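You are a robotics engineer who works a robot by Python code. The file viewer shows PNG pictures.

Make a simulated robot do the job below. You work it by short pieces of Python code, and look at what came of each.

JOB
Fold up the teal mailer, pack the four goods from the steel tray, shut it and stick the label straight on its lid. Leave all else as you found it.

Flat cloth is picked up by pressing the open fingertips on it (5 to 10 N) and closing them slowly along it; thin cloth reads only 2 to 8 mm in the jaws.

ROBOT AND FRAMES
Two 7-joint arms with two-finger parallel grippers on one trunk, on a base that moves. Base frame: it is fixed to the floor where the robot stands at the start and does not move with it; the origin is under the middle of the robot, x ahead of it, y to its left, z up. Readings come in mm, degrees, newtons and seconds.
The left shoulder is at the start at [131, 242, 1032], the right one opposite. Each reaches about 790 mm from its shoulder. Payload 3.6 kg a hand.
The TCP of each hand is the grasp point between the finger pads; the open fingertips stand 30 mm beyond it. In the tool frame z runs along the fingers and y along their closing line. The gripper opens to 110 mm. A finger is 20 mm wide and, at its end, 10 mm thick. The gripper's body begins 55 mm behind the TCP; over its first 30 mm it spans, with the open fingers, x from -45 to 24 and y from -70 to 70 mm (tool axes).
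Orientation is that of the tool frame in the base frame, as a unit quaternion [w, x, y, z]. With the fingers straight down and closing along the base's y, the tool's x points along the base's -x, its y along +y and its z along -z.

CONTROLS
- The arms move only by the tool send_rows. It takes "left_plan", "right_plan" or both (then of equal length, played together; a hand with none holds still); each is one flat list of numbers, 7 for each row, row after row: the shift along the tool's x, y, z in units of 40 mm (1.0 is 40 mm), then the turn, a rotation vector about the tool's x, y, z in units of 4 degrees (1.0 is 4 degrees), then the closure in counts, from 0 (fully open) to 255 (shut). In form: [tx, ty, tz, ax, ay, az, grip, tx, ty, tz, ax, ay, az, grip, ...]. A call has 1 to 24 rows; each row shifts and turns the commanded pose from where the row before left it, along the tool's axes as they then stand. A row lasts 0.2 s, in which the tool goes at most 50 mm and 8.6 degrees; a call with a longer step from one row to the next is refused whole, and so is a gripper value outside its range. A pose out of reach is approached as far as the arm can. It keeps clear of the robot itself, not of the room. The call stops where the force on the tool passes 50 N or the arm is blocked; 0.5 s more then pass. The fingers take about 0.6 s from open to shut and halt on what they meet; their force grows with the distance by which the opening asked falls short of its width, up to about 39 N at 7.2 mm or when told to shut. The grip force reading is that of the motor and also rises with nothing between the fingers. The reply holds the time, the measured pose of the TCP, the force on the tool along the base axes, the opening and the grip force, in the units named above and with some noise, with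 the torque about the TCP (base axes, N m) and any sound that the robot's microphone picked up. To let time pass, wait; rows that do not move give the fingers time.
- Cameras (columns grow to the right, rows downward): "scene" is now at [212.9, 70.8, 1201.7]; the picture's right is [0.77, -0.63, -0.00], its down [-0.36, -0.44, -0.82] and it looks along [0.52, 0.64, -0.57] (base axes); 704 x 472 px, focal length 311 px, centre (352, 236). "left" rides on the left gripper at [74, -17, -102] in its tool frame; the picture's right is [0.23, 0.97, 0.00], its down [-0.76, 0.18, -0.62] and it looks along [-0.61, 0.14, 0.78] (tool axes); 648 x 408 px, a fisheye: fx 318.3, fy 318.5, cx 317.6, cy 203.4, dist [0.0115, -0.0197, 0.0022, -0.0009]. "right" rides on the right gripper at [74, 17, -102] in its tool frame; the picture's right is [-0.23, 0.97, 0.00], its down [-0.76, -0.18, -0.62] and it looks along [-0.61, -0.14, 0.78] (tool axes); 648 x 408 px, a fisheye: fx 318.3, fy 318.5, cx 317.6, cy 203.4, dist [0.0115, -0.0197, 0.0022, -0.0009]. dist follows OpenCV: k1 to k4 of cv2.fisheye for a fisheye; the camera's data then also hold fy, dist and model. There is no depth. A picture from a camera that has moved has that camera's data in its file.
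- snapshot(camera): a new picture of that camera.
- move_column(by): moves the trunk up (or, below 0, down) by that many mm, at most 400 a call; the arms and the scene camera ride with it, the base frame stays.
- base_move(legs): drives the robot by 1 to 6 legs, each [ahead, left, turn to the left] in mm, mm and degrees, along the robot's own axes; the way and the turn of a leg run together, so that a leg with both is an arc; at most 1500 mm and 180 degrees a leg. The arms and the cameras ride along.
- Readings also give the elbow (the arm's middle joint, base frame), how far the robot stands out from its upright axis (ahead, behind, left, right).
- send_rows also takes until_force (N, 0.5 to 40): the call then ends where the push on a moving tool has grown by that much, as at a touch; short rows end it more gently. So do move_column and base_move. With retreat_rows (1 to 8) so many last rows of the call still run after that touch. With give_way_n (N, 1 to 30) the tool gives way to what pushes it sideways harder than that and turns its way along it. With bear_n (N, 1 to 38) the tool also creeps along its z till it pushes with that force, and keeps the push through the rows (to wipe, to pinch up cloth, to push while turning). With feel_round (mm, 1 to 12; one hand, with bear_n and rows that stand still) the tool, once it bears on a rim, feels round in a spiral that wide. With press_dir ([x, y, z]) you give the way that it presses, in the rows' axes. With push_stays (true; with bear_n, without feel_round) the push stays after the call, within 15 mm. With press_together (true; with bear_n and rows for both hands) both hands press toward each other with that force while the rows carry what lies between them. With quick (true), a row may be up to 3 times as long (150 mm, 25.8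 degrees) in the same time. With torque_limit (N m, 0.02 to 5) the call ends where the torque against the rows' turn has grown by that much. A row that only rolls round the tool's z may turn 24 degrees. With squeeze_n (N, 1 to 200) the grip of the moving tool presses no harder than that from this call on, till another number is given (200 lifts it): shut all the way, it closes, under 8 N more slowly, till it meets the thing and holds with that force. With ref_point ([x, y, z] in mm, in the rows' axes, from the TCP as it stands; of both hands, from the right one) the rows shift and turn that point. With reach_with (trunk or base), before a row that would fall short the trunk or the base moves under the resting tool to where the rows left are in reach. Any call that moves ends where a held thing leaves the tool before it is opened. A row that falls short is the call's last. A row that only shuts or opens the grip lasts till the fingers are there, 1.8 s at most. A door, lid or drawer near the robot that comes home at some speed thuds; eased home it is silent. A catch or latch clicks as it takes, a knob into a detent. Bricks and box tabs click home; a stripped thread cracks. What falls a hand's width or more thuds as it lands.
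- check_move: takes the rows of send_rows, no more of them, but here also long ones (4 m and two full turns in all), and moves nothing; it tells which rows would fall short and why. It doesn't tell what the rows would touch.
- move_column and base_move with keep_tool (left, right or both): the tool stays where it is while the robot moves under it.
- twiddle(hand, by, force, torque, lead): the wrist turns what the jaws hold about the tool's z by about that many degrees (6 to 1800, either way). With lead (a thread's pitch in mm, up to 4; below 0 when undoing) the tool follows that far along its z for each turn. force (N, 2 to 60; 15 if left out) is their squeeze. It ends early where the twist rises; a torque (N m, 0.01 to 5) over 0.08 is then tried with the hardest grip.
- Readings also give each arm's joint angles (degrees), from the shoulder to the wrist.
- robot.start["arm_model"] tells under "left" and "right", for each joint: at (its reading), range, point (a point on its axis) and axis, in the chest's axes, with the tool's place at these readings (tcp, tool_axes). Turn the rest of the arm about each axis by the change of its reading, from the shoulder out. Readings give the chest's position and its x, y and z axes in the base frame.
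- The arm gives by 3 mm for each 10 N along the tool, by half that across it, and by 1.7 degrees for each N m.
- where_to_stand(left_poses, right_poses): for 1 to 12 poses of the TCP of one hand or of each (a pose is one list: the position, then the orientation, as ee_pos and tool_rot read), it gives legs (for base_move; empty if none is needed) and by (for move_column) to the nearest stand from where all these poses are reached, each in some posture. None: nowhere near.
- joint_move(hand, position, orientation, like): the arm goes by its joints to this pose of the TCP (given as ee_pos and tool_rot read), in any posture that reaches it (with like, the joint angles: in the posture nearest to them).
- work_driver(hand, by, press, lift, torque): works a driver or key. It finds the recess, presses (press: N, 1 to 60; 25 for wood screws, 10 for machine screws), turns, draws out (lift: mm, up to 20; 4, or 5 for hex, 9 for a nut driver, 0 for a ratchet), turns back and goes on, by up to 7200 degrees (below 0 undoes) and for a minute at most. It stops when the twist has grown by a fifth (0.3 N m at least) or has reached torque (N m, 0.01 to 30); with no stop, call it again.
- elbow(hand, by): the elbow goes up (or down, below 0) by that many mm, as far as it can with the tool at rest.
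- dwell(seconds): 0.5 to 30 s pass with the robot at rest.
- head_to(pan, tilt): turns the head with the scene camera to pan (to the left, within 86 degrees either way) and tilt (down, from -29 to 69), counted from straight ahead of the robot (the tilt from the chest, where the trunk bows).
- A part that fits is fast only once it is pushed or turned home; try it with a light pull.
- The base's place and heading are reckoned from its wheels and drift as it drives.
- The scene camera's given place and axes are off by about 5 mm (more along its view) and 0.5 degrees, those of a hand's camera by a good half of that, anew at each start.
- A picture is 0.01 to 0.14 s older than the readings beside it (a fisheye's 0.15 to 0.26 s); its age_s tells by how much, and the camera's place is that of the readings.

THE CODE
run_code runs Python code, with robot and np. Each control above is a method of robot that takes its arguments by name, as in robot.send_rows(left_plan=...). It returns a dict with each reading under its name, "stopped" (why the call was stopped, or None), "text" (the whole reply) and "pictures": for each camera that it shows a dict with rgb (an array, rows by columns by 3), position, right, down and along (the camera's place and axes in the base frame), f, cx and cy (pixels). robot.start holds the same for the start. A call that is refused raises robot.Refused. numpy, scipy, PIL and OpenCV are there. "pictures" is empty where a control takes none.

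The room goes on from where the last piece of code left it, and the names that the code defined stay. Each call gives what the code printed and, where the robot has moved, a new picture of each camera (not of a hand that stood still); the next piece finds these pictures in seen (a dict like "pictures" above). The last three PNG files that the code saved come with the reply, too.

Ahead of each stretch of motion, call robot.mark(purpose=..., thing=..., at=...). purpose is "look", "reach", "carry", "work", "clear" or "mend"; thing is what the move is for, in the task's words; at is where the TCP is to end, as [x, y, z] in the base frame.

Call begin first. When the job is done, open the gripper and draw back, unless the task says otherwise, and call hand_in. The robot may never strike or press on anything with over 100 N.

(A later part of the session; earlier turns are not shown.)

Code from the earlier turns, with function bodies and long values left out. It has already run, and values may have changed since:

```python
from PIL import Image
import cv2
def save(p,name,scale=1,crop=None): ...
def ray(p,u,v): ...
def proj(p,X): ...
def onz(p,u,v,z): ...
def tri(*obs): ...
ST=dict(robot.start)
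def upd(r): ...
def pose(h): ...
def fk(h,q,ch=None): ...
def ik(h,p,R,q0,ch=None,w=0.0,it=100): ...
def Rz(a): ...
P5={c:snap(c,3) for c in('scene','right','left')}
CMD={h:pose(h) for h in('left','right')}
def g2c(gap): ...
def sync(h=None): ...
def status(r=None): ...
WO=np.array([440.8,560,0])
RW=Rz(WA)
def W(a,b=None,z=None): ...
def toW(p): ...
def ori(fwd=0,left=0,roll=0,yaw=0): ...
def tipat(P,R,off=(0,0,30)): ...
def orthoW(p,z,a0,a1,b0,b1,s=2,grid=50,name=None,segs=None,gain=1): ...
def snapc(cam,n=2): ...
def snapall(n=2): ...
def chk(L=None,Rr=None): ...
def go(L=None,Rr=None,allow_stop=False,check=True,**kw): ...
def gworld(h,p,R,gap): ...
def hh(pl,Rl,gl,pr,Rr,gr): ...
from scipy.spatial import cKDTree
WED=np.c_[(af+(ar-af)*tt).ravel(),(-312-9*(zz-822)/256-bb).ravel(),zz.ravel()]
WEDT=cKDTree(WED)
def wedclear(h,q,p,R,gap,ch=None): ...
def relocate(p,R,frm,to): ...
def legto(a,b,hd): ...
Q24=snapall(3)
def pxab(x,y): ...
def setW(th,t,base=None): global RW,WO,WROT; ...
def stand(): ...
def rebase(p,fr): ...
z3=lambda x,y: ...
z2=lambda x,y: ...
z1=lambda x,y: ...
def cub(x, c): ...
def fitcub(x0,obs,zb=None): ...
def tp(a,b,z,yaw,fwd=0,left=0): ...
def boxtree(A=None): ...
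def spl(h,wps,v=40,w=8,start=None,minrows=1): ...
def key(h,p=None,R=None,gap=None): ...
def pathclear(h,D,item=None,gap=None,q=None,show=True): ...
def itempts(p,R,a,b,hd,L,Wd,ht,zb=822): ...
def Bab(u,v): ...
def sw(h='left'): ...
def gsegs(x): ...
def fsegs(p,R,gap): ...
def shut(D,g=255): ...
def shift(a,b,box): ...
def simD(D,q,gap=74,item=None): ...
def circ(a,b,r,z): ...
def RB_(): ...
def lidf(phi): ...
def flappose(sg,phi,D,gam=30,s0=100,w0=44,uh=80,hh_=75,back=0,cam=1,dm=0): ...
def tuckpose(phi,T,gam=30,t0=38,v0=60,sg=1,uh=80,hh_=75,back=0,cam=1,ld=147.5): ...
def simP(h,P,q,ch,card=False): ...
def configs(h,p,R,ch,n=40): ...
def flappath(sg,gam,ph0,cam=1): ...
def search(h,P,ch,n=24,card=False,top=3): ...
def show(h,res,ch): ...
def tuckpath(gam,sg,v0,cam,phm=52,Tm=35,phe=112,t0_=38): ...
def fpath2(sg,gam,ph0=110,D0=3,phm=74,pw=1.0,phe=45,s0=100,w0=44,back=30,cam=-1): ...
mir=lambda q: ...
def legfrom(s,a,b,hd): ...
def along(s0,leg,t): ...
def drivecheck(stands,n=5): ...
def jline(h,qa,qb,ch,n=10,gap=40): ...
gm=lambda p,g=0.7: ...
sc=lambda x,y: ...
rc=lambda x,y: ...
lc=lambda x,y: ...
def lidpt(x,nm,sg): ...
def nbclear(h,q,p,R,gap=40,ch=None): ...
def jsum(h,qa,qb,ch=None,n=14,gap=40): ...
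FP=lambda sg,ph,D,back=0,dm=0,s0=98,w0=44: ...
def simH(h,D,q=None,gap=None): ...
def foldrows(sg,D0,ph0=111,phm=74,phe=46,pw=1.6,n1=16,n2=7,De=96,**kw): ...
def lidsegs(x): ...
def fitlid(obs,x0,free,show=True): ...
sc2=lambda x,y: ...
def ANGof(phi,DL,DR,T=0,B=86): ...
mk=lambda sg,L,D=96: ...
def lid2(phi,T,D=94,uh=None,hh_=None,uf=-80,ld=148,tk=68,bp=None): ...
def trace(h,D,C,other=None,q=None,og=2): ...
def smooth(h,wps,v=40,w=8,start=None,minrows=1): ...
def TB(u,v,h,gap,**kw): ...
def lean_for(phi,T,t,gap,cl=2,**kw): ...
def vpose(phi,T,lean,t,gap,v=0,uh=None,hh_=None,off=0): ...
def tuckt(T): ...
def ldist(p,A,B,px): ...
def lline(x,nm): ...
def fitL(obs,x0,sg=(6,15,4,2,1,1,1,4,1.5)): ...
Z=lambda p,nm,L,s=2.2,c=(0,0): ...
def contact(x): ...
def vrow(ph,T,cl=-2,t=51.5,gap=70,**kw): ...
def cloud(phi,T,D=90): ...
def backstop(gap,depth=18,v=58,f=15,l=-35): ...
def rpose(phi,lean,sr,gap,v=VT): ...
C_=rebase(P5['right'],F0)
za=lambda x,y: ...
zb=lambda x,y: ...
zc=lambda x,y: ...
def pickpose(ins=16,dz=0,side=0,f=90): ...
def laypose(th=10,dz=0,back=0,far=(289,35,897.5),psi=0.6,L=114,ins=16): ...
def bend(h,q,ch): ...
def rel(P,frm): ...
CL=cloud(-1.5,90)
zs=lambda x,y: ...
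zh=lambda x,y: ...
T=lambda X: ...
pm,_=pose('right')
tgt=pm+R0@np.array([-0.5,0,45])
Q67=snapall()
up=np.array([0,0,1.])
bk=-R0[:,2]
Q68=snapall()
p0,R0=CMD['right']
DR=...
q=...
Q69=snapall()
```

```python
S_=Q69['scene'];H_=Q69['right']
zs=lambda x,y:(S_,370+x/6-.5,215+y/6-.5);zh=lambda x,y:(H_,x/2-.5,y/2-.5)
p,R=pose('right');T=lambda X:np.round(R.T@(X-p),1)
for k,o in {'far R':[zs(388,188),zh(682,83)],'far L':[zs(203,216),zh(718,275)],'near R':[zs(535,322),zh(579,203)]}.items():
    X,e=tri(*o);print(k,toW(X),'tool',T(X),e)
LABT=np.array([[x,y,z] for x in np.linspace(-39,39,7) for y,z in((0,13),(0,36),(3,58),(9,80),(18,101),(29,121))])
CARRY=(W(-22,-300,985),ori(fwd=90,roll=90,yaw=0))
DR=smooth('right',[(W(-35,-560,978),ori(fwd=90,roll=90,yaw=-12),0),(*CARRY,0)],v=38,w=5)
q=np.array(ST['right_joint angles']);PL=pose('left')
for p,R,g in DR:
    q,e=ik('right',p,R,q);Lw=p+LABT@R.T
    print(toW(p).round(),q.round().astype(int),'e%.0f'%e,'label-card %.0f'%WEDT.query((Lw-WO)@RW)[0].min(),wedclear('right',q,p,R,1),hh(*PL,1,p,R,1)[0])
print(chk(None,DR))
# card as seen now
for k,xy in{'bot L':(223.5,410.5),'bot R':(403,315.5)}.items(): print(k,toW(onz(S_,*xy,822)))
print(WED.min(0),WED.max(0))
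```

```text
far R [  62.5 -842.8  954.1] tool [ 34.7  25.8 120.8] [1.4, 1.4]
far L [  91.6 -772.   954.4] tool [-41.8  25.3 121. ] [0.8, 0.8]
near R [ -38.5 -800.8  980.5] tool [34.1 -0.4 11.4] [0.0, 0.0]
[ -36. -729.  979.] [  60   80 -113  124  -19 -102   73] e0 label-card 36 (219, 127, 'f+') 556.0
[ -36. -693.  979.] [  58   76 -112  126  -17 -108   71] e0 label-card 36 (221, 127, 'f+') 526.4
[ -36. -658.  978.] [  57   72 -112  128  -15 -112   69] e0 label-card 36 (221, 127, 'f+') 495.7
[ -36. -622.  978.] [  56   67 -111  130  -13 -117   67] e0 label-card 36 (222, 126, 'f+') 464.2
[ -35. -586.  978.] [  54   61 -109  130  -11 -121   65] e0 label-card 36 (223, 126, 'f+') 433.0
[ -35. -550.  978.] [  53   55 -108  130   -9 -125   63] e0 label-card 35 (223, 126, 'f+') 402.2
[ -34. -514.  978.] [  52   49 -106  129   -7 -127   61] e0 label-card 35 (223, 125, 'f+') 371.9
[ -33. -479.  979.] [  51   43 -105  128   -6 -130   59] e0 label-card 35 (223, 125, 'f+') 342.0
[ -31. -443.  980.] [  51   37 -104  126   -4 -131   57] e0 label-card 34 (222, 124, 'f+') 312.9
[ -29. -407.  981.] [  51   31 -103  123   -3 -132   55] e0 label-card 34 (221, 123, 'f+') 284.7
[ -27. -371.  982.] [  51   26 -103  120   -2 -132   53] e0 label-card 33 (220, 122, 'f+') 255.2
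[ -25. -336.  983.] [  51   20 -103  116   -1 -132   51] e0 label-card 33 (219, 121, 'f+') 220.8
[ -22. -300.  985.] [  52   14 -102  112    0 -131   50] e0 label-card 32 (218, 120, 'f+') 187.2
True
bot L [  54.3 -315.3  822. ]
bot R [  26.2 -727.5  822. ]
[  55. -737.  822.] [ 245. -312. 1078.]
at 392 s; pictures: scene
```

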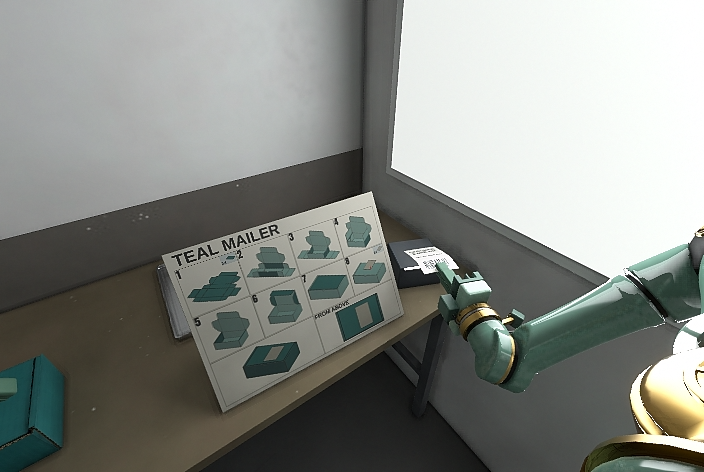

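```python
X,e=tri((S_,372.3,191.3),(H_,490/2-.5,369/2-.5));print('top R',toW(X),e);cTR=toW(X)
X,e=tri((S_,403,315.5),(H_,1110/2-.5,356/2-.5));print('bot R',toW(X),e);cBR=toW(X)
cBL=toW(onz(S_,223.5,410.5,cBR[2]));cTL=cBL+cTR-cBR;print(cBL,cTL,toW(onz(S_,162,254.5,cTR[2])))
CARDP=np.array([cBR+(cBL-cBR)*s+(cTR-cBR)*t for s in np.linspace(0,1,100) for t in np.linspace(0,1,80)]);CARDT=cKDTree(CARDP)
CARRY=(W(-32,-290,990),ori(fwd=90,roll=90,yaw=0))
DR=smooth('right',[(W(-62,-700,992),ori(fwd=92,roll=90,yaw=-20),0),(W(-58,-540,988),ori(fwd=93,roll=90,yaw=-12),0),(*CARRY,0)],v=38,w=5)
q=np.array(ST['right_joint angles']);PL=pose('left')
for p,R,g in DR:
    q,e=ik('right',p,R,q);Lw=p+LABT@R.T
    print(toW(p).round(),q.round().astype(int),'e%.0f'%e,'label-card %.0f'%CARDT.query((Lw-WO)@RW)[0].min(),np.round(bend('right',q,None)),hh(*PL,1,p,R,1)[0],toW(fk('right',q)[2][3]).round())
print(chk(None,DR))
```

```text
top R [ 173.8 -739.8 1083.2] [0.2, 0.2]
bot R [  27.7 -728.8  822.6] [1.9, 1.9]
[  54.  -315.4  822.6] [ 200.1 -326.4 1083.2] [ 201.8 -323.5 1083.2]
[ -53. -733.  988.] [  59   83 -113  126  -20 -105   74] e0 label-card 27 [ 83. 323.] 562.5 [-336. -840. 1189.]
[ -62. -698.  992.] [  56   79 -113  130  -18 -114   74] e0 label-card 39 [ 90. 306.] 534.6 [-323. -836. 1175.]
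[ -63. -661.  991.] [  55   74 -113  132  -16 -119   72] e0 label-card 42 [ 94. 297.] 502.7 [-304. -827. 1156.]
[ -62. -623.  990.] [  53   68 -112  133  -14 -125   70] e0 label-card 43 [ 97. 293.] 470.5 [-285. -813. 1134.]
[ -60. -586.  989.] [  52   62 -110  133  -12 -129   68] e0 label-card 44 [100. 293.] 438.6 [-266. -796. 1111.]
[ -58. -549.  988.] [  50   55 -109  133  -10 -132   66] e0 label-card 44 [102. 296.] 407.0 [-248. -775. 1089.]
[ -56. -512.  988.] [  50   49 -107  132   -8 -135   63] e0 label-card 45 [103. 300.] 375.8 [-232. -752. 1069.]
[ -54. -475.  988.] [  49   43 -106  130   -6 -136   60] e0 label-card 45 [104. 307.] 345.0 [-217. -725. 1052.]
[ -51. -438.  988.] [  49   36 -105  128   -5 -137   58] e0 label-card 45 [104. 317.] 315.0 [-204. -696. 1037.]
[ -47. -401.  988.] [  49   30 -104  125   -3 -137   56] e0 label-card 44 [104. 330.] 283.0 [-192. -666. 1027.]
[ -42. -364.  989.] [  50   24 -103  121   -1 -137   54] e0 label-card 43 [104. 346.] 250.9 [-181. -635. 1020.]
[ -37. -327.  989.] [  51   18 -103  117    0 -136   52] e0 label-card 40 [103. 364.] 217.7 [-171. -603. 1017.]
[ -32. -290.  990.] [  52   12 -103  112    2 -134   51] e0 label-card 37 [102. 383.] 182.8 [-163. -572. 1017.]
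True
at 392 s; pictures: scene
```

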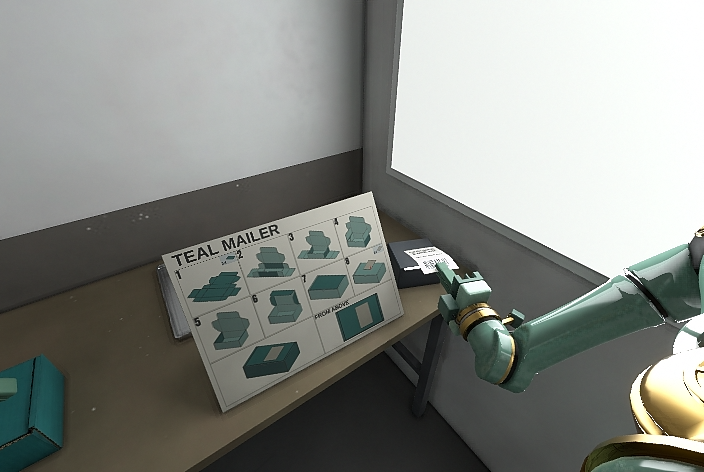

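```python
DR=smooth('right',[(W(-58,-748,988),ori(fwd=91,roll=90,yaw=-22),0),(W(-64,-690,992),ori(fwd=92,roll=90,yaw=-20),0),(W(-60,-540,988),ori(fwd=93,roll=90,yaw=-12),0),(W(-34,-290,990),CARRY[1],0)],v=34,w=5)
print([round(CARDT.query((p+LABT@R.T-WO)@RW)[0].min()) for p,R,g in DR])
robot.mark(purpose='carry',thing='label',at=[float(x) for x in DR[-1][0]])
r=go(None,DR,allow_stop=True)
```

```text
[38, 38, 42, 44, 45, 46, 46, 47, 47, 47, 46, 46, 44, 41, 38]
t=396.0 stopped: None | right joints allow a turn about the tool's z of: [170.0, -260.0] ; stops so far: 1
  left W [  96.9 -105.6 1054.8] F [ 0.  -0.2  0.2] gap 0.3 gf 29.7 err [-0.   0.1  0.1] 0.1 q [ 88  52 -83 103 106 -72  66]
  right W [ -30.5 -291.2  991. ] F [ 0.3 -0.2 -0.8] gap 0.3 gf 36.5 err [ 3.5 -1.2  1. ] 0.4 q [  53   12 -104  112    4 -136   54]
at 396 s; pictures: scene, right
```

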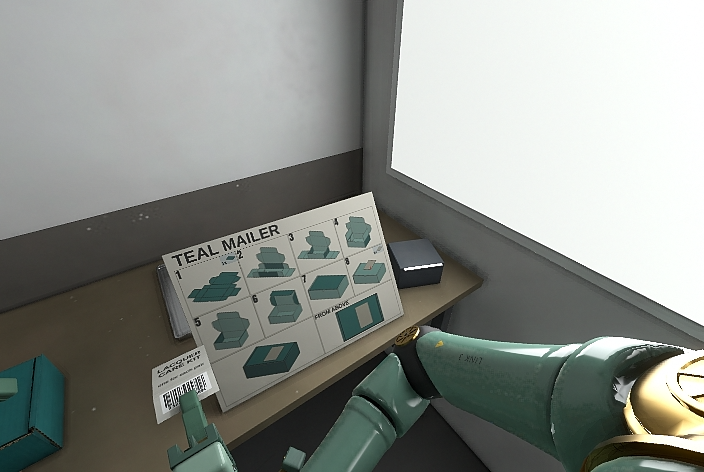

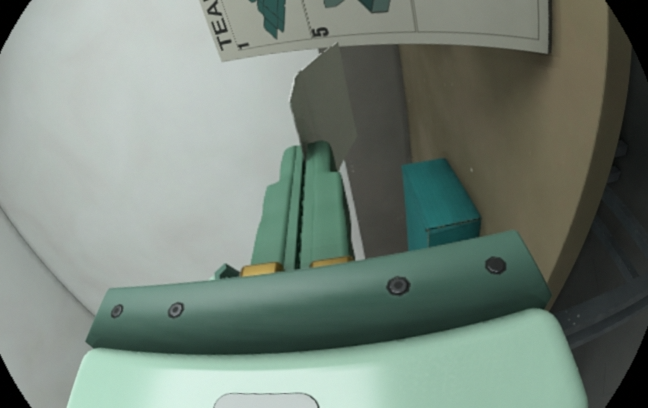

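```python
def cardrect(p,c4,name,s=3.0,box=(0,1,0,1)):
    # c4: pixel corners TL,TR,BR,BL (pinhole)
    Wd,Hh=412*s,298*s
    M=cv2.getPerspectiveTransform(np.float32([[0,0],[Wd,0],[Wd,Hh],[0,Hh]]),np.float32(c4))
    im=cv2.warpPerspective(p['rgb'],M,(int(Wd),int(Hh)),flags=cv2.INTER_CUBIC|cv2.WARP_INVERSE_MAP)
    Image.fromarray(im).save(name);return im
im=cardrect(Q24['scene'],[(73/2-.5,609/2-.5),(680/2-.5,327/2-.5),(776/2-.5,612/2-.5),(361/2-.5,930/2-.5)],'a.png')
# fisheye view P5: undistort onto plane from bottom corners + normal
p=P5['right']
def plane_img(p,O,ex,ey,x0,x1,y0,y1,s,name):
    xs=np.arange(x0,x1,1/s);ys=np.arange(y1,y0,-1/s);X,Y=np.meshgrid(xs,ys);P=O+X.reshape(-1,1)*ex+Y.reshape(-1,1)*ey
    uv=proj(p,P).astype(np.float32);im=cv2.remap(p['rgb'],uv[:,0].reshape(X.shape),uv[:,1].reshape(X.shape),cv2.INTER_CUBIC);Image.fromarray(im).save(name)
ex=W(*cBR)-W(*cBL);ex/=np.linalg.norm(ex);ey=W(*cTR)-W(*cBR);ey-=ex*(ex@ey);ey/=np.linalg.norm(ey)
plane_img(C_,W(*cBL),ex,ey,200,430,-10,170,5,'b.png')
```

```text
at 396 s; pictures: a.png, b.png
```

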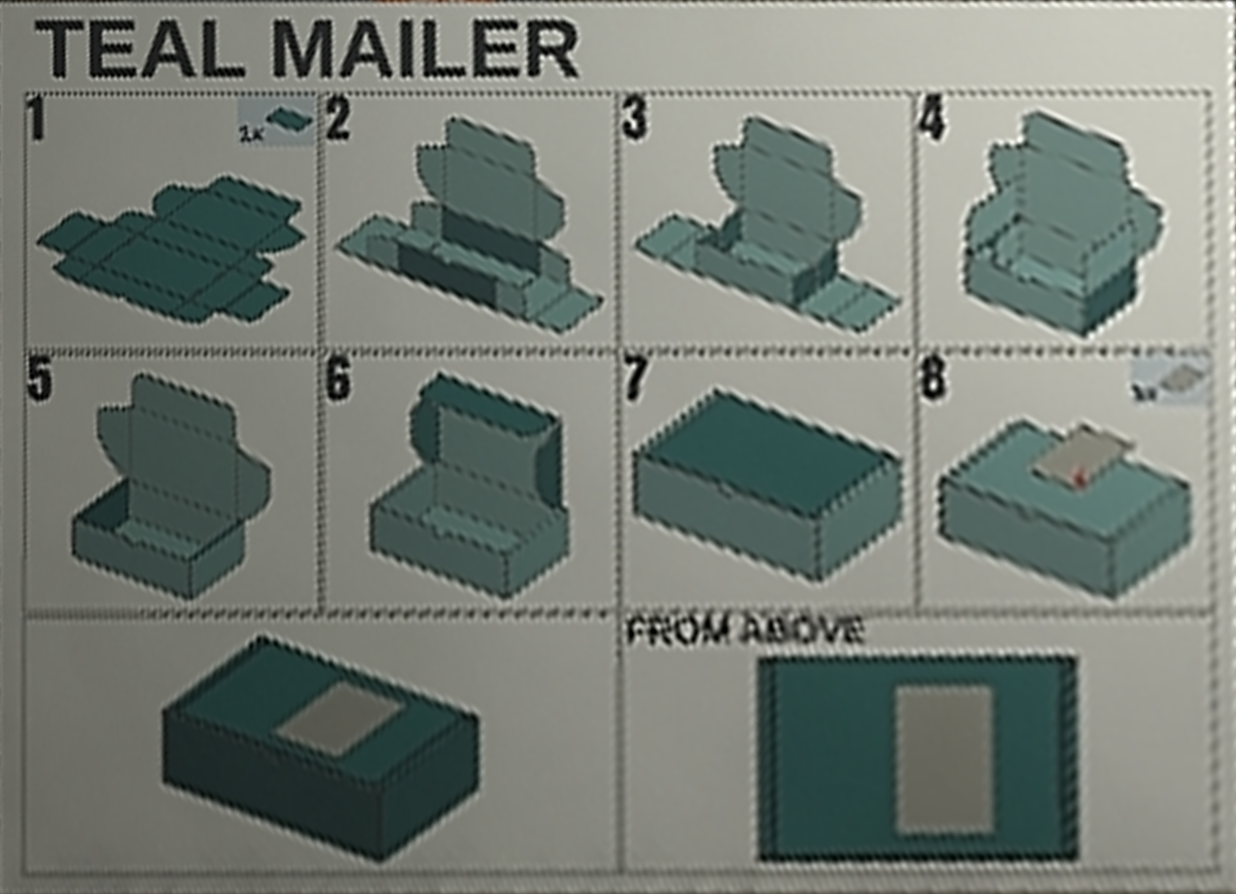

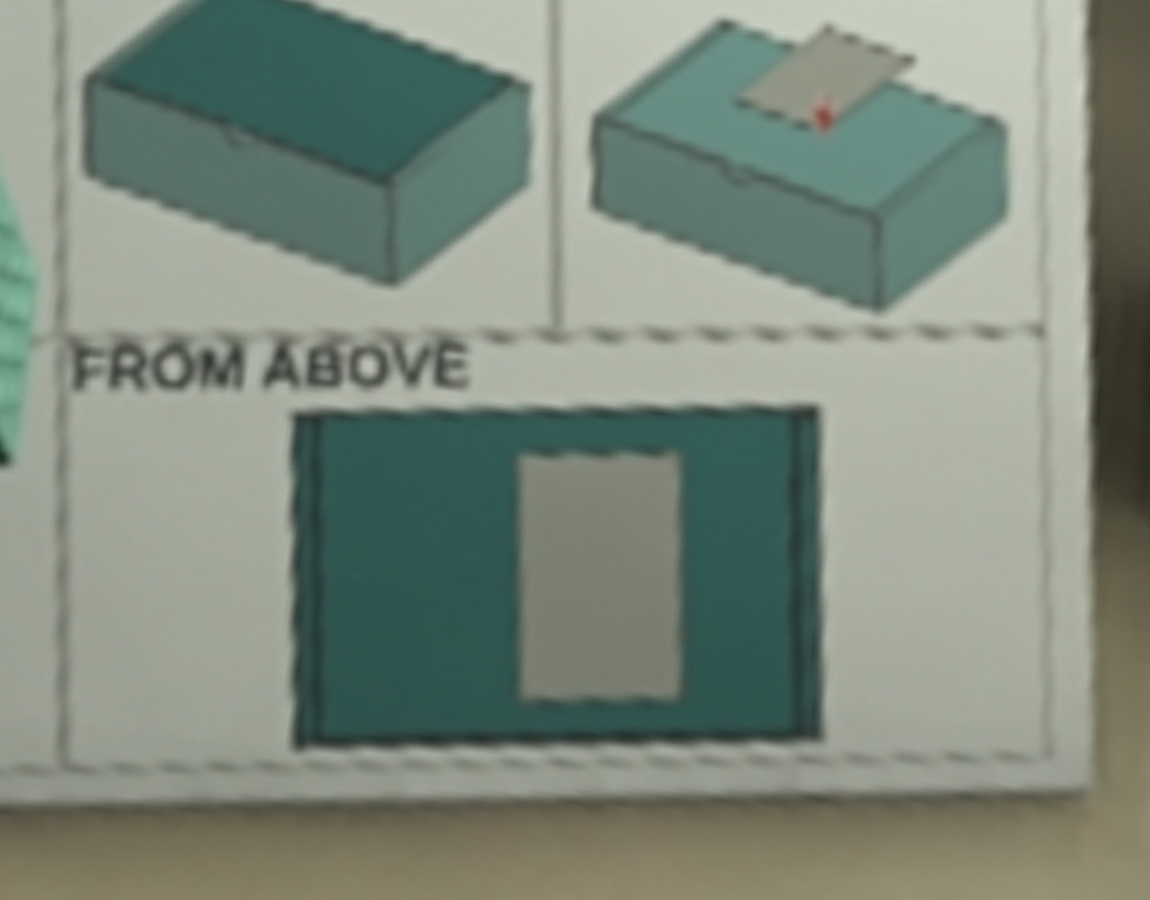

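```python
S2=(-352,15,0.3)
for t in np.linspace(0,1,8):
    x=tuple(np.array(stand())+(np.array(S2)-np.array(stand()))*t);p,R=relocate(*pose('right'),stand(),x);Lw=p+LABT@R.T
    print(np.round(x),toW(p).round(),round(CARDT.query((Lw-WO)@RW)[0].min()),round(min(CL[c].query(Lw)[0].min() for c in CL)))
leg=legto(*S2)
robot.mark(purpose='carry',thing='label',at=[float(x) for x in relocate(*pose('right'),stand(),S2)[0]])
r=upd(robot.base_move(legs=[leg]));sync();status(r);print(stand())
r=upd(robot.head_to(pan=0,tilt=44));sync()
Q70=snapall(4)
save(Q70['scene'],'a.png',2)
```

```text
[-436. -295.   -0.] [ -30. -291.  991.] 36 201
[-424. -251.   -0.] [ -18. -246.  991.] 44 158
[-412. -207.    0.] [  -7. -202.  991.] 82 117
[-400. -162.    0.] [   5. -157.  991.] 125 82
[-388. -118.    0.] [  17. -112.  991.] 170 64
[-376.  -74.    0.] [ 29. -67. 991.] 215 62
[-364.  -29.    0.] [ 41. -23. 991.] 260 62
[-352.   15.    0.] [ 53.  22. 991.] 305 68
t=398.5 stopped: None | stops so far: 1
  left W [ 181.7  213.5 1053.8] F [-0.2  0.5  0. ] gap 0.3 gf 29.5 err [0. 0. 0.] 0.0 q [ 88  52 -83 103 106 -72  66]
  right W [ 52.7  27.1 990.6] F [-1.   0.4 -0.6] gap 0.3 gf 36.2 err [0. 0. 0.] 0.0 q [  53   12 -104  112    4 -136   54]
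(np.float64(-351.2988445134238), np.float64(23.01860567865293), np.float64(0.6000000000000001))
at 400 s; pictures: scene, right, left, a.png
```

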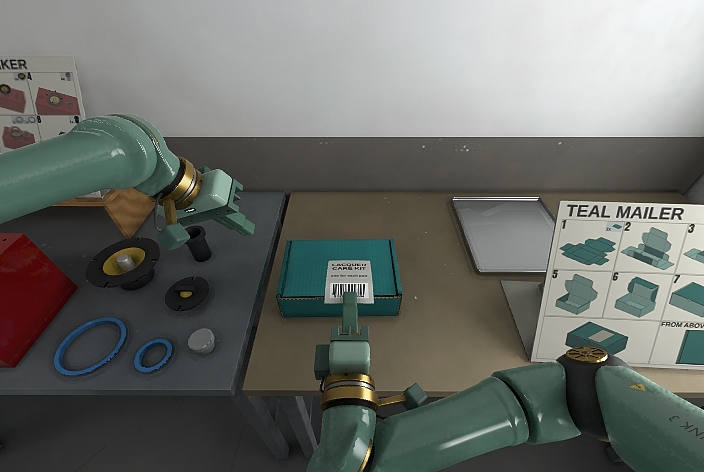

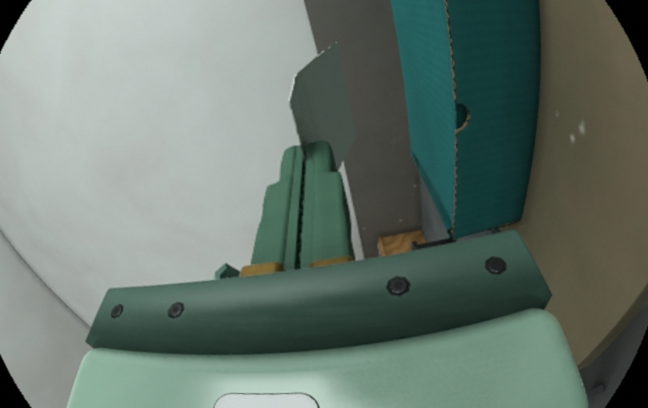

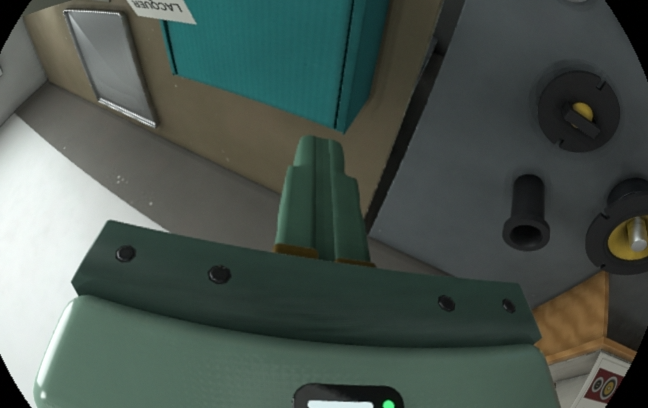

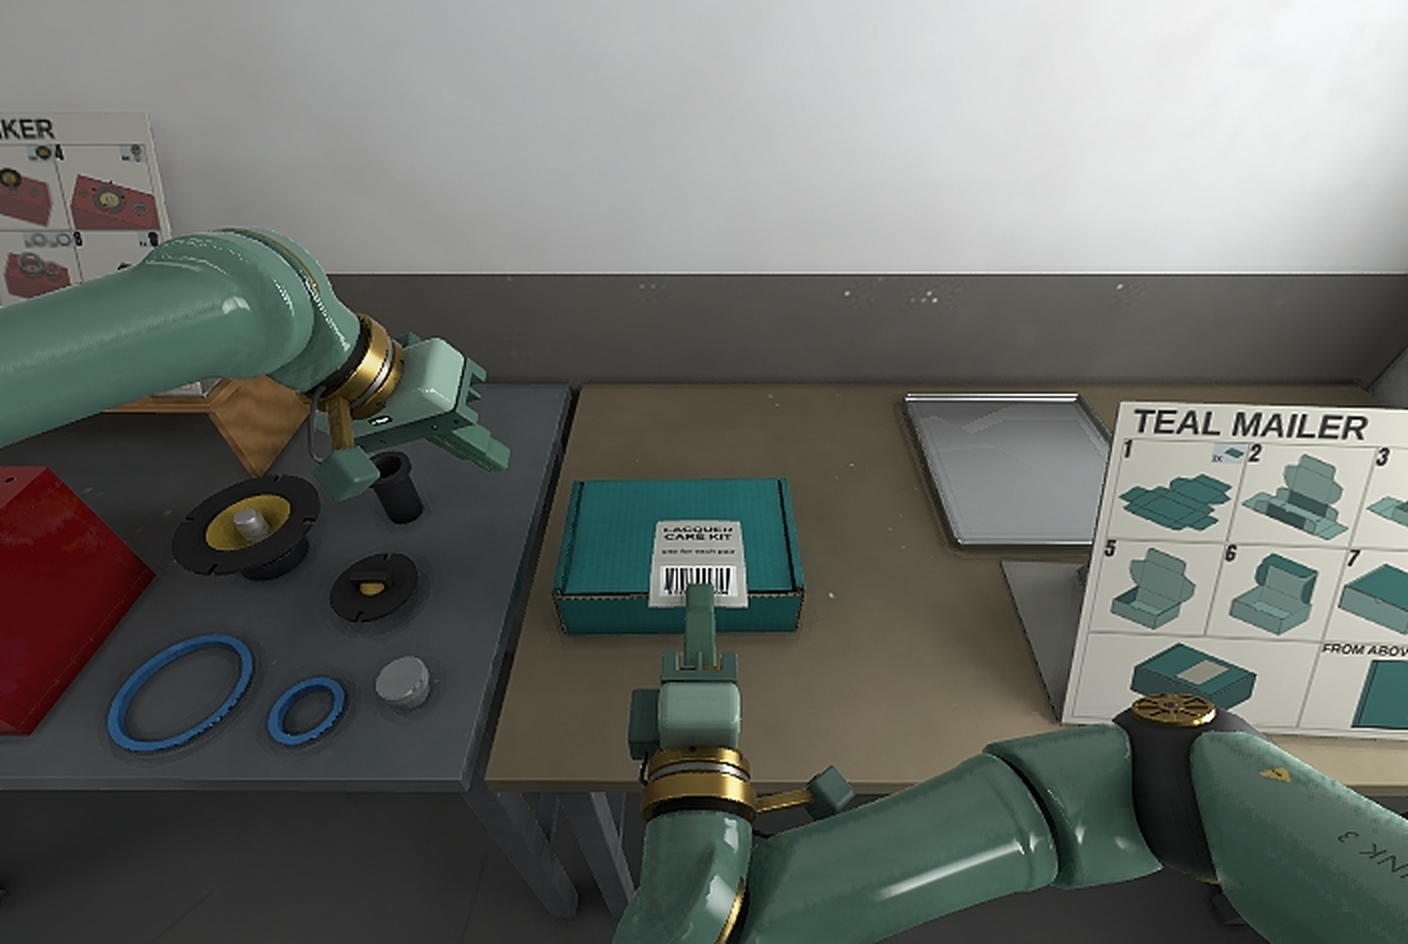

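```python
S_=snapc('scene',8);H_=snapc('right',4);L_=snapc('left',4)
orthoW(S_,898,130,340,-100,200,s=4,name='a.png',gain=1.5)
orthoW(L_,898,130,340,-100,200,s=4,name='b.png',gain=1.5)
save(S_,'c.png',9,crop=(270,230,410,325))
```

```text
at 400 s; pictures: a.png, b.png, c.png
```

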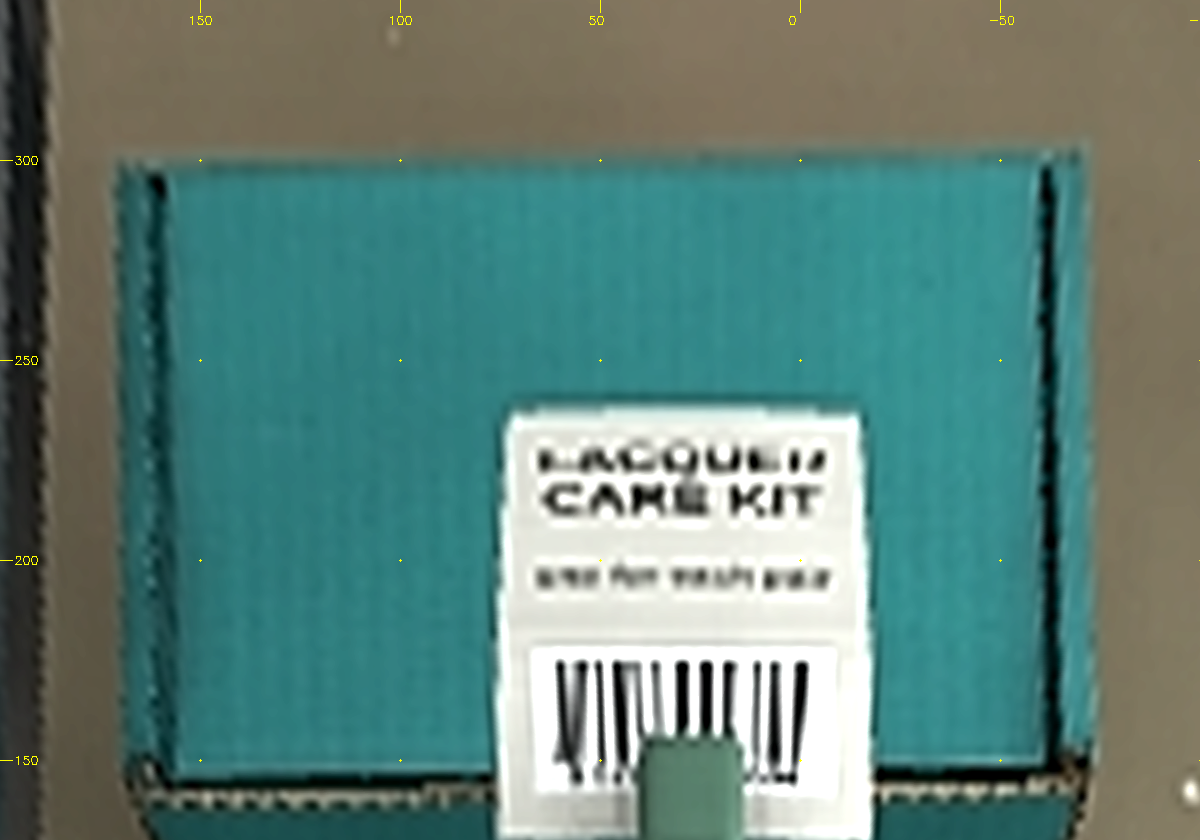

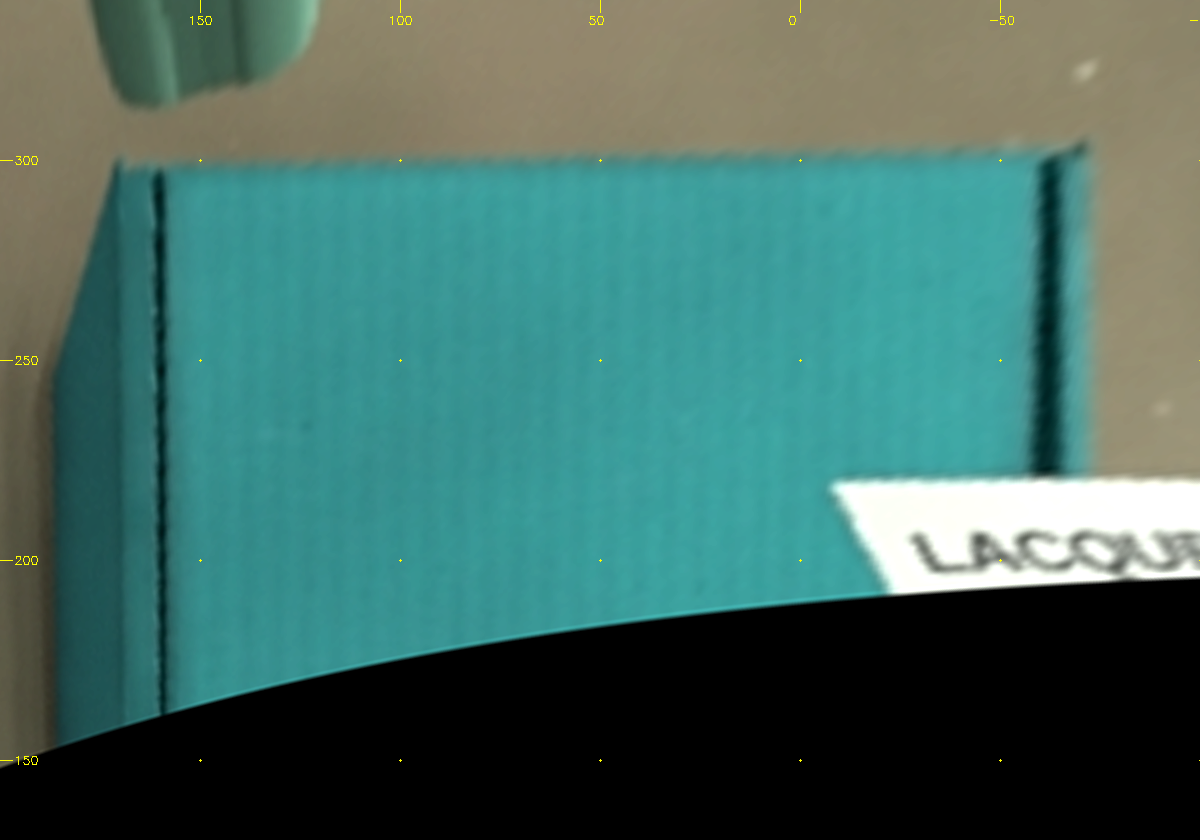

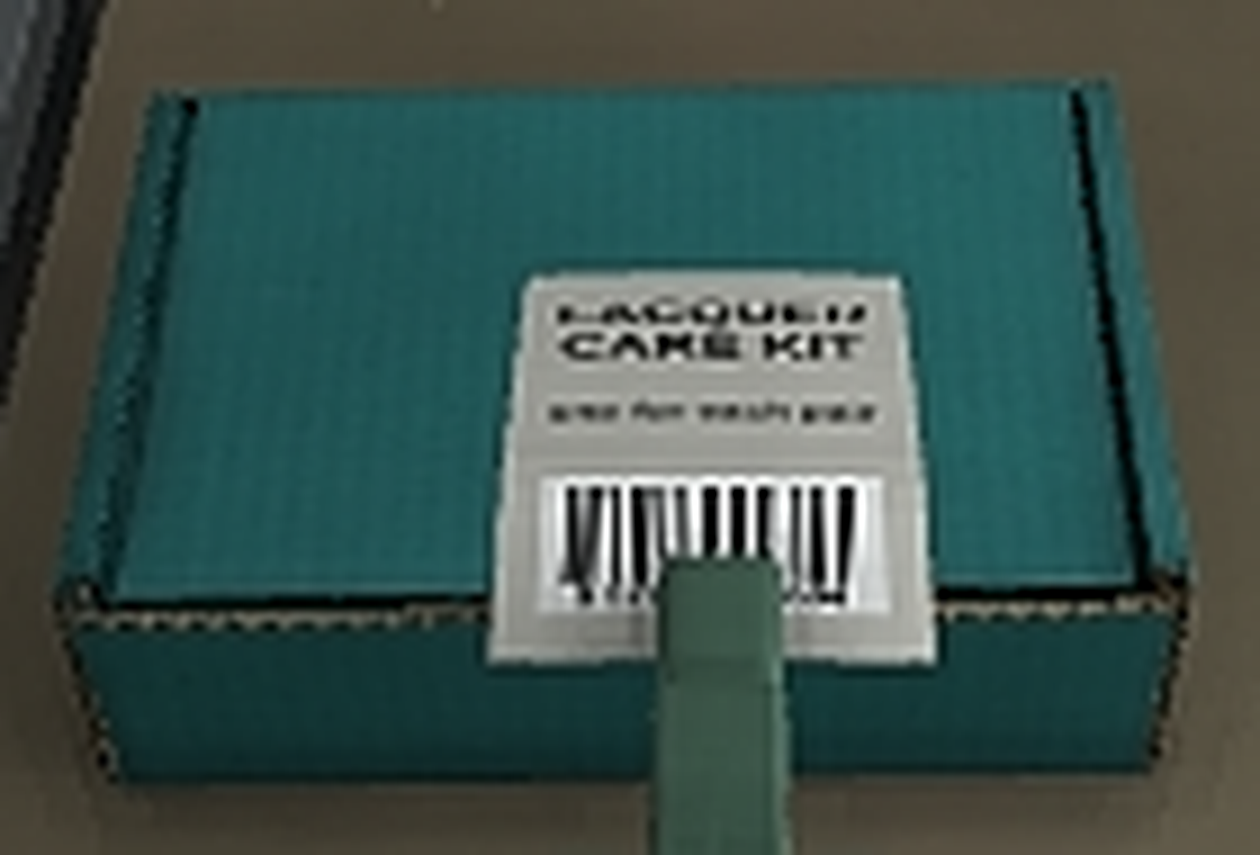

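```python
from scipy.ndimage import map_coordinates
p,R=pose('right');T=lambda X:np.round(R.T@(X-p),1)
print('tool axes in W',np.round(RW.T@R,3))
g=S_['rgb'][...,0].astype(float)
def edge1d(prof,xs):
    lo,hi=np.median(prof[:3]),np.median(prof[-3:]);m=(lo+hi)/2;s=np.sign(prof-m);i=np.where(s[:-1]*s[1:]<0)[0]
    i=i[np.argmax(np.abs(prof[i+1]-prof[i]))];return xs[i]+(m-prof[i])/(prof[i+1]-prof[i])*(xs[i+1]-xs[i])
rows=[]
for v in range(262,303,3):
    xl0=np.interp(v,[261,303],[328.3,324.2]);xr0=np.interp(v,[261,303],[369.7,373.8])
    xs=np.arange(round(xl0)-4,round(xl0)+4);xl=edge1d(g[v,xs],xs);xs=np.arange(round(xr0)-3,round(xr0)+5);xr=edge1d(g[v,xs],xs)
    # depth from known width 76.5
    o,d1=ray(S_,xl,v);_,d2=ray(S_,xr,v);al=np.array(S_['along']);d1=d1/(d1@al);d2=d2/(d2@al);k=76.5/np.linalg.norm(d1-d2)
    print(v,round(xl,2),round(xr,2),T(o+k*(d1+d2)/2),toW(o+k*(d1+d2)/2))
zs=lambda x,y:(S_,270+x/9-.5,230+y/9-.5)
save(L_,'a.png',8,crop=(110,0,210,50));save(np.clip(H_['rgb']*1.6,0,255).astype(np.uint8),'b.png',6,crop=(270,25,380,185))
```

```text
tool axes in W [[-0. -0.  1.]
 [-1.  0. -0.]
 [-0. -1. -0.]]
262 327.65 369.76 [ -2.4  23.8 117.8] [170.9  28.3 967.2]
265 327.46 370.36 [ -2.   19.8 107.2] [160.3  27.8 971.1]
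268 327.27 370.55 [ -2.   19.9 100.3] [153.4  27.8 971. ]
271 326.54 370.74 [-2.4 14.9 89.2] [142.3  28.2 976.2]
274 326.23 371.32 [-2.1 10.3 78.9] [132.   27.8 980.8]
277 325.65 371.56 [-2.3  6.6 69.5] [122.6  28.  984.4]
280 325.46 371.73 [-2.3  6.9 63.4] [116.5  28.  984.1]
283 325.22 372.39 [-1.9  2.6 54. ] [107.1  27.6 988.5]
286 324.89 372.48 [-2.1  2.6 47.9] [101.   27.8 988.6]
289 324.53 372.56 [-2.2  2.3 41.8] [ 94.9  27.9 988.8]
292 324.56 372.78 [-2.   4.1 37.3] [ 90.4  27.7 987. ]
295 324.5 373.25 [-1.7  3.  30.8] [ 83.9  27.4 988.1]
298 324.35 373.37 [-1.6  4.2 25.9] [ 79.1  27.4 987. ]
301 323.73 373.48 [-2.   1.6 18.6] [ 71.8  27.7 989.6]
at 400 s; pictures: a.png, b.png
```

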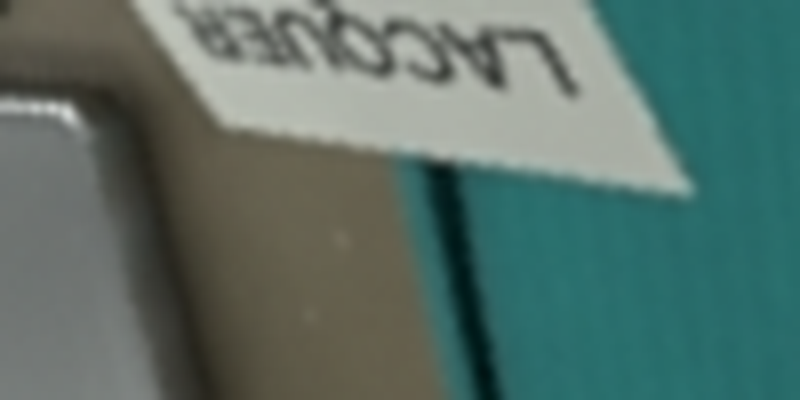

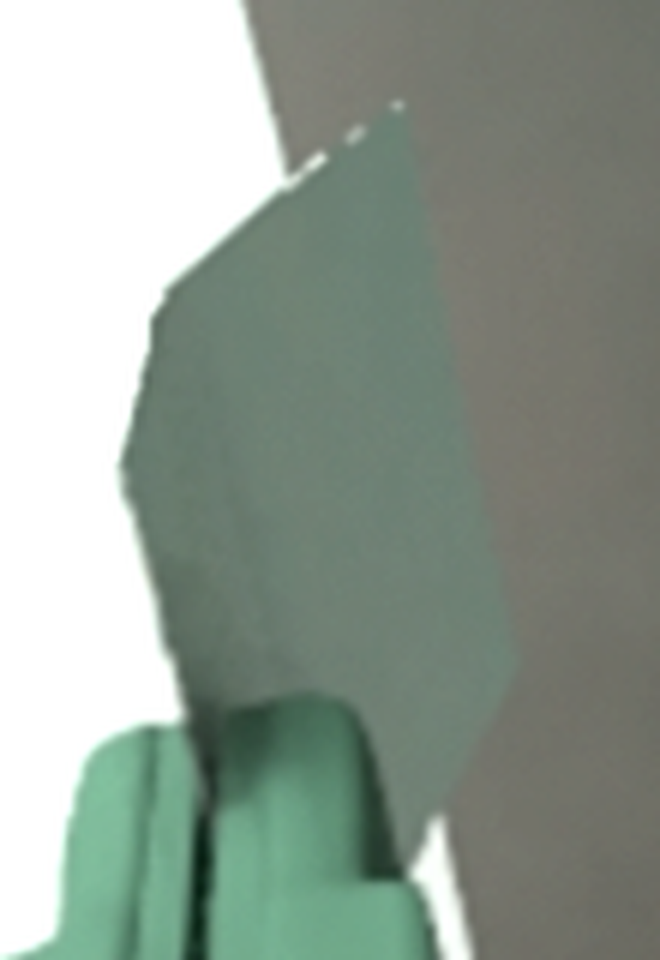

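```python
zl=lambda x,y:(L_,110+x/8-.5,y/8-.5);zh=lambda x,y:(H_,270+x/6-.5,25+y/6-.5)
for k,o in {'far R':[zs(898,277),zh(402,98),zl(221,127)],'far L':[zs(526,277),zh(520,655),zl(697,195)],'near R':[zs(936,664),zh(119,465)]}.items():
    X,e=tri(*o);print(k,toW(X),'tool',T(X),e)
for k,xy in{'near R':(119,465),'j1':(152,320),'j2':(168,290),'j3':(290,180),'far':(402,98)}.items():
    o,d=ray(*zh(*xy));o=R.T@(o-p);d=R.T@d;print(k,np.round(o+d*(35.7-o[0])/d[0],1))
```

```text
far R [176.   -9.  965.9] tool [ 34.8  24.8 122.9] [0.4, 0.5, 0.2]
far L [176.2  66.4 965.7] tool [-40.5  25.6 123.1] [0.2, 0.0, 0.2]
near R [ 65.8  -9.1 991.3] tool [34.8 -0.4 12.7] [1.2, 1.2]
near R [35.7  0.9  6.3]
j1 [35.7  0.9 39.1]
j2 [35.7  1.7 47.4]
j3 [35.7 11.9 80.9]
far [ 35.7  24.8 115. ]
at 400 s; pictures: none, as the robot has not moved
```

```python
def enh(p,crop,lo,hi,s=6):
    a=p['rgb'].astype(float).mean(2)[crop[1]:crop[3],crop[0]:crop[2]];a=np.clip((a-lo)/(hi-lo),0,1)*255
    return cv2.resize(a.astype(np.uint8),None,fx=s,fy=s,interpolation=cv2.INTER_CUBIC)
H_=snapc('right',10)
cr=(282,35,366,175)
ims=[]
for P_ in(Q68['right'],Q69['right'],H_):
    m=P_['rgb'].astype(float).mean(2)[80:125,305:335];ims.append(enh(P_,cr,m.mean()-18,m.mean()+14))
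Image.fromarray(np.hstack(ims)).save('a.png')
a=S_['rgb'].astype(float).mean(2);print(np.round(a[258:306,328:330].mean(1)).astype(int),np.round(a[258:306,368:370].mean(1)).astype(int))
```

```text
[ 70  65  74 132 147 154 152 160 157 156 155 155 151 154 152 154 153 151 152 150 152 147 147 156 153 150 154 155 152 155 153 151 150 148 148 147 150
 149 148 149 142 140 139 140 150  88  31  41] [ 74  68  97 186 169 167 166 163 162 160 160 162 159 164 163 165 164 164 162 161 162 158 158 167 163 164 166 166 167 172 173 174 174 176 177 174 178
 178 179 184 169 164 164 166 178 125  30  44]
at 400 s; pictures: a.png
```

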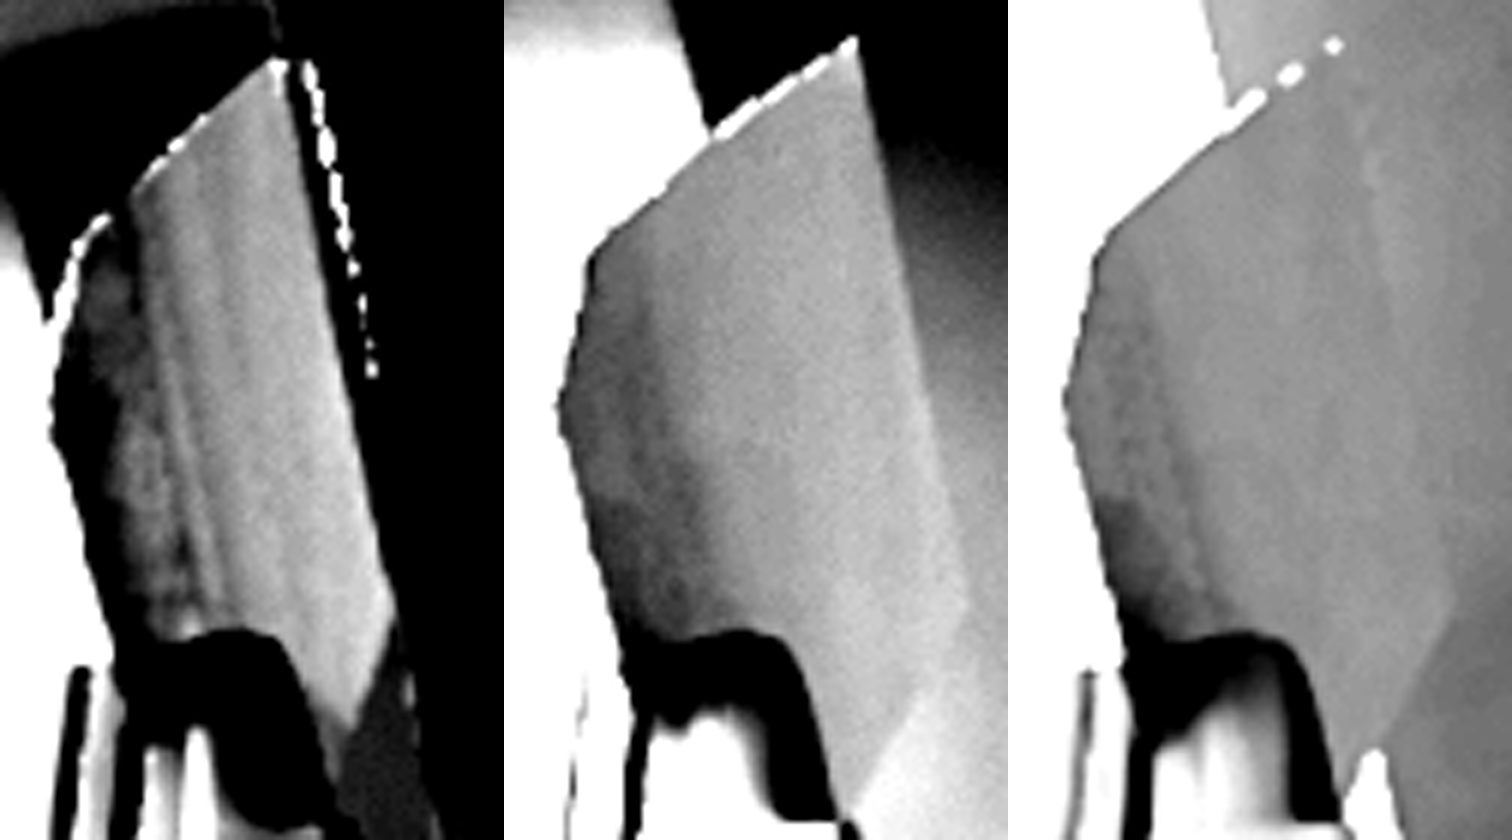

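```python
PSI=0.95;LC=np.array([224.8,28.7]);EU=Rz(PSI)@np.array([1,0,0.]);EV=Rz(PSI)@np.array([0,1,0.])
lidz=lambda a:898.3-(301-a)*np.tan(np.radians(1.6))
def lab(s,t=0,dz=0):
    x=np.r_[LC,0]+EU*s+EV*t;return W(x[0],x[1],lidz(x[0])+dz)
def rlay(snear,znear,th,dy=0):
    R=ori(fwd=90-th,roll=90,yaw=PSI-0.2);x=np.r_[LC,0]+EU*snear
    return W(x[0],x[1],znear)-R@np.array([-2.3,dy,12.8]),R
def lpress(s,dz,f=20,l=-24,t=0,yaw=0):
    R=ori(fwd=f,left=l,yaw=yaw);return tipat(lab(s,t,dz),R),R
R1=rlay(-53,941,0);R2=rlay(-53,923.5,0);R3=rlay(-56.3,911,9)
for nm,P in(('R1',R1),('R2',R2),('R3',R3)):
    G=gworld('right',*P,1);print(nm,toW(P[0]),'box %.1f'%min(CL[c].query(v)[0].min() for v in G.values() for c in CL),[hh(*lpress(38,dz),1,*P,1) for dz in(3,45)])
L1=lpress(40,48)
DL=smooth('left',[(*L1,0)],v=30,w=5);DR=smooth('right',[(W(120,26,965),R1[1],0),(*R1,0)],v=24,w=5)
n=max(len(DL),len(DR));print(len(DL),len(DR))
DL=smooth('left',[(*L1,0)],v=30,w=5,minrows=n);DR=smooth('right',[(W(120,26,965),R1[1],0),(*R1,0)],v=24,w=5,minrows=n)
for a,b in zip(DL,DR):
    Lw=b[0]+LABT@b[1].T;G=gworld('left',a[0],a[1],1)
    print(toW(a[0]).round(),toW(b[0]).round(),hh(a[0],a[1],1,b[0],b[1],1),'label-left %.0f'%min(cKDTree(Lw).query(v)[0].min() for v in G.values()))
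simH('left',DL);simH('right',DR);print(chk(DL,DR))
```

```text
R1 [159.   25.4 941. ] box 29.6 [(np.float64(18.8), 'cam', 'body'), (np.float64(37.3), 'cam', 'body')]
R2 [159.   25.4 923.5] box 12.1 [(np.float64(23.1), 'cam', 'body'), (np.float64(51.4), 'cam', 'body')]
R3 [155.9  25.3 913. ] box 2.3 [(np.float64(18.6), 'cam', 'body'), (np.float64(51.1), 'cam', 'body')]
7 5
[ 194.  188. 1043.] [ 69.  26. 986.] (np.float64(161.1), 'f-', 'f-') label-left 114
[ 204.  163. 1031.] [ 85.  26. 981.] (np.float64(137.7), 'f-', 'f-') label-left 89
[ 214.  139. 1019.] [101.  26. 974.] (np.float64(115.7), 'f-', 'f-') label-left 65
[ 225.  115. 1007.] [116.  26. 967.] (np.float64(93.2), 'cam', 'body') label-left 43
[235.  90. 995.] [131.  26. 959.] (np.float64(70.9), 'cam', 'body') label-left 28
[245.  66. 983.] [145.  26. 951.] (np.float64(52.3), 'cam', 'body') label-left 18
[255.  42. 971.] [159.  25. 941.] (np.float64(40.9), 'cam', 'body') label-left 15
left box 16 card 334 nb 195 [ 81  17 -86  70  94 -63  66] sw 97 mg 40 dq 7 e 0 n 7
right box 8 card 159 nb 273 [  63    9 -110   89    4 -113   59] sw -97 mg 31 dq 4 e 0 n 7
True
at 400 s; pictures: scene
```

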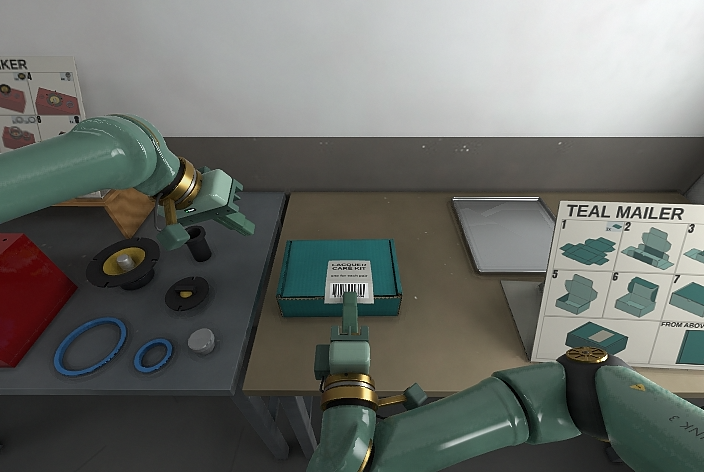

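```python
LF_,LL_=15,-27
print([hh(*lpress(38,dz,LF_,LL_),1,*R3,1) for dz in(3,20,45)])
L1=lpress(38,58,LF_,LL_)
DL=smooth('left',[(*L1,0)],v=28,w=5);n=len(DL)
DR=smooth('right',[(W(120,26,965),R1[1],0),(*R1,0)],v=30,w=5,minrows=n-1)
DR=DR[:-1]+[(DR[-2][0]*.25+DR[-1][0]*.75,DR[-1][1],255),DR[-1]]
robot.mark(purpose='carry',thing='label',at=[float(x) for x in R1[0]])
r=go(DL+[DL[-1]],DR+[DR[-1]],allow_stop=True)
Q71=snapall(4)
save(Q71['scene'],'a.png',7,crop=(260,200,420,330));save(Q71['left'],'b.png',2);save(Q71['right'],'c.png',2)
```

```text
[(np.float64(32.1), 'cam', 'body'), (np.float64(44.1), 'cam', 'body'), (np.float64(64.3), 'cam', 'body')]
t=402.8 stopped: None | left joints allow a turn about the tool's z of: [230.0, -140.0] ; right joints allow a turn about the tool's z of: [170.0, -270.0] ; stops so far: 1
  left W [256.8  42.1 980.5] F [-0.1  0.1  0.6] gap 0.3 gf 29.2 err [ 0.9 -0.9 -0.6] 0.4 q [ 82  17 -84  67 103 -67  61]
  right W [159.4  28.3 941.5] F [-0.1  0.1  1.2] gap 0.3 gf 36.1 err [0.4 3.  0.5] 0.1 q [  63    8 -110   90    4 -114   59]
at 403 s; pictures: scene, right, left, a.png, b.png, c.png
```

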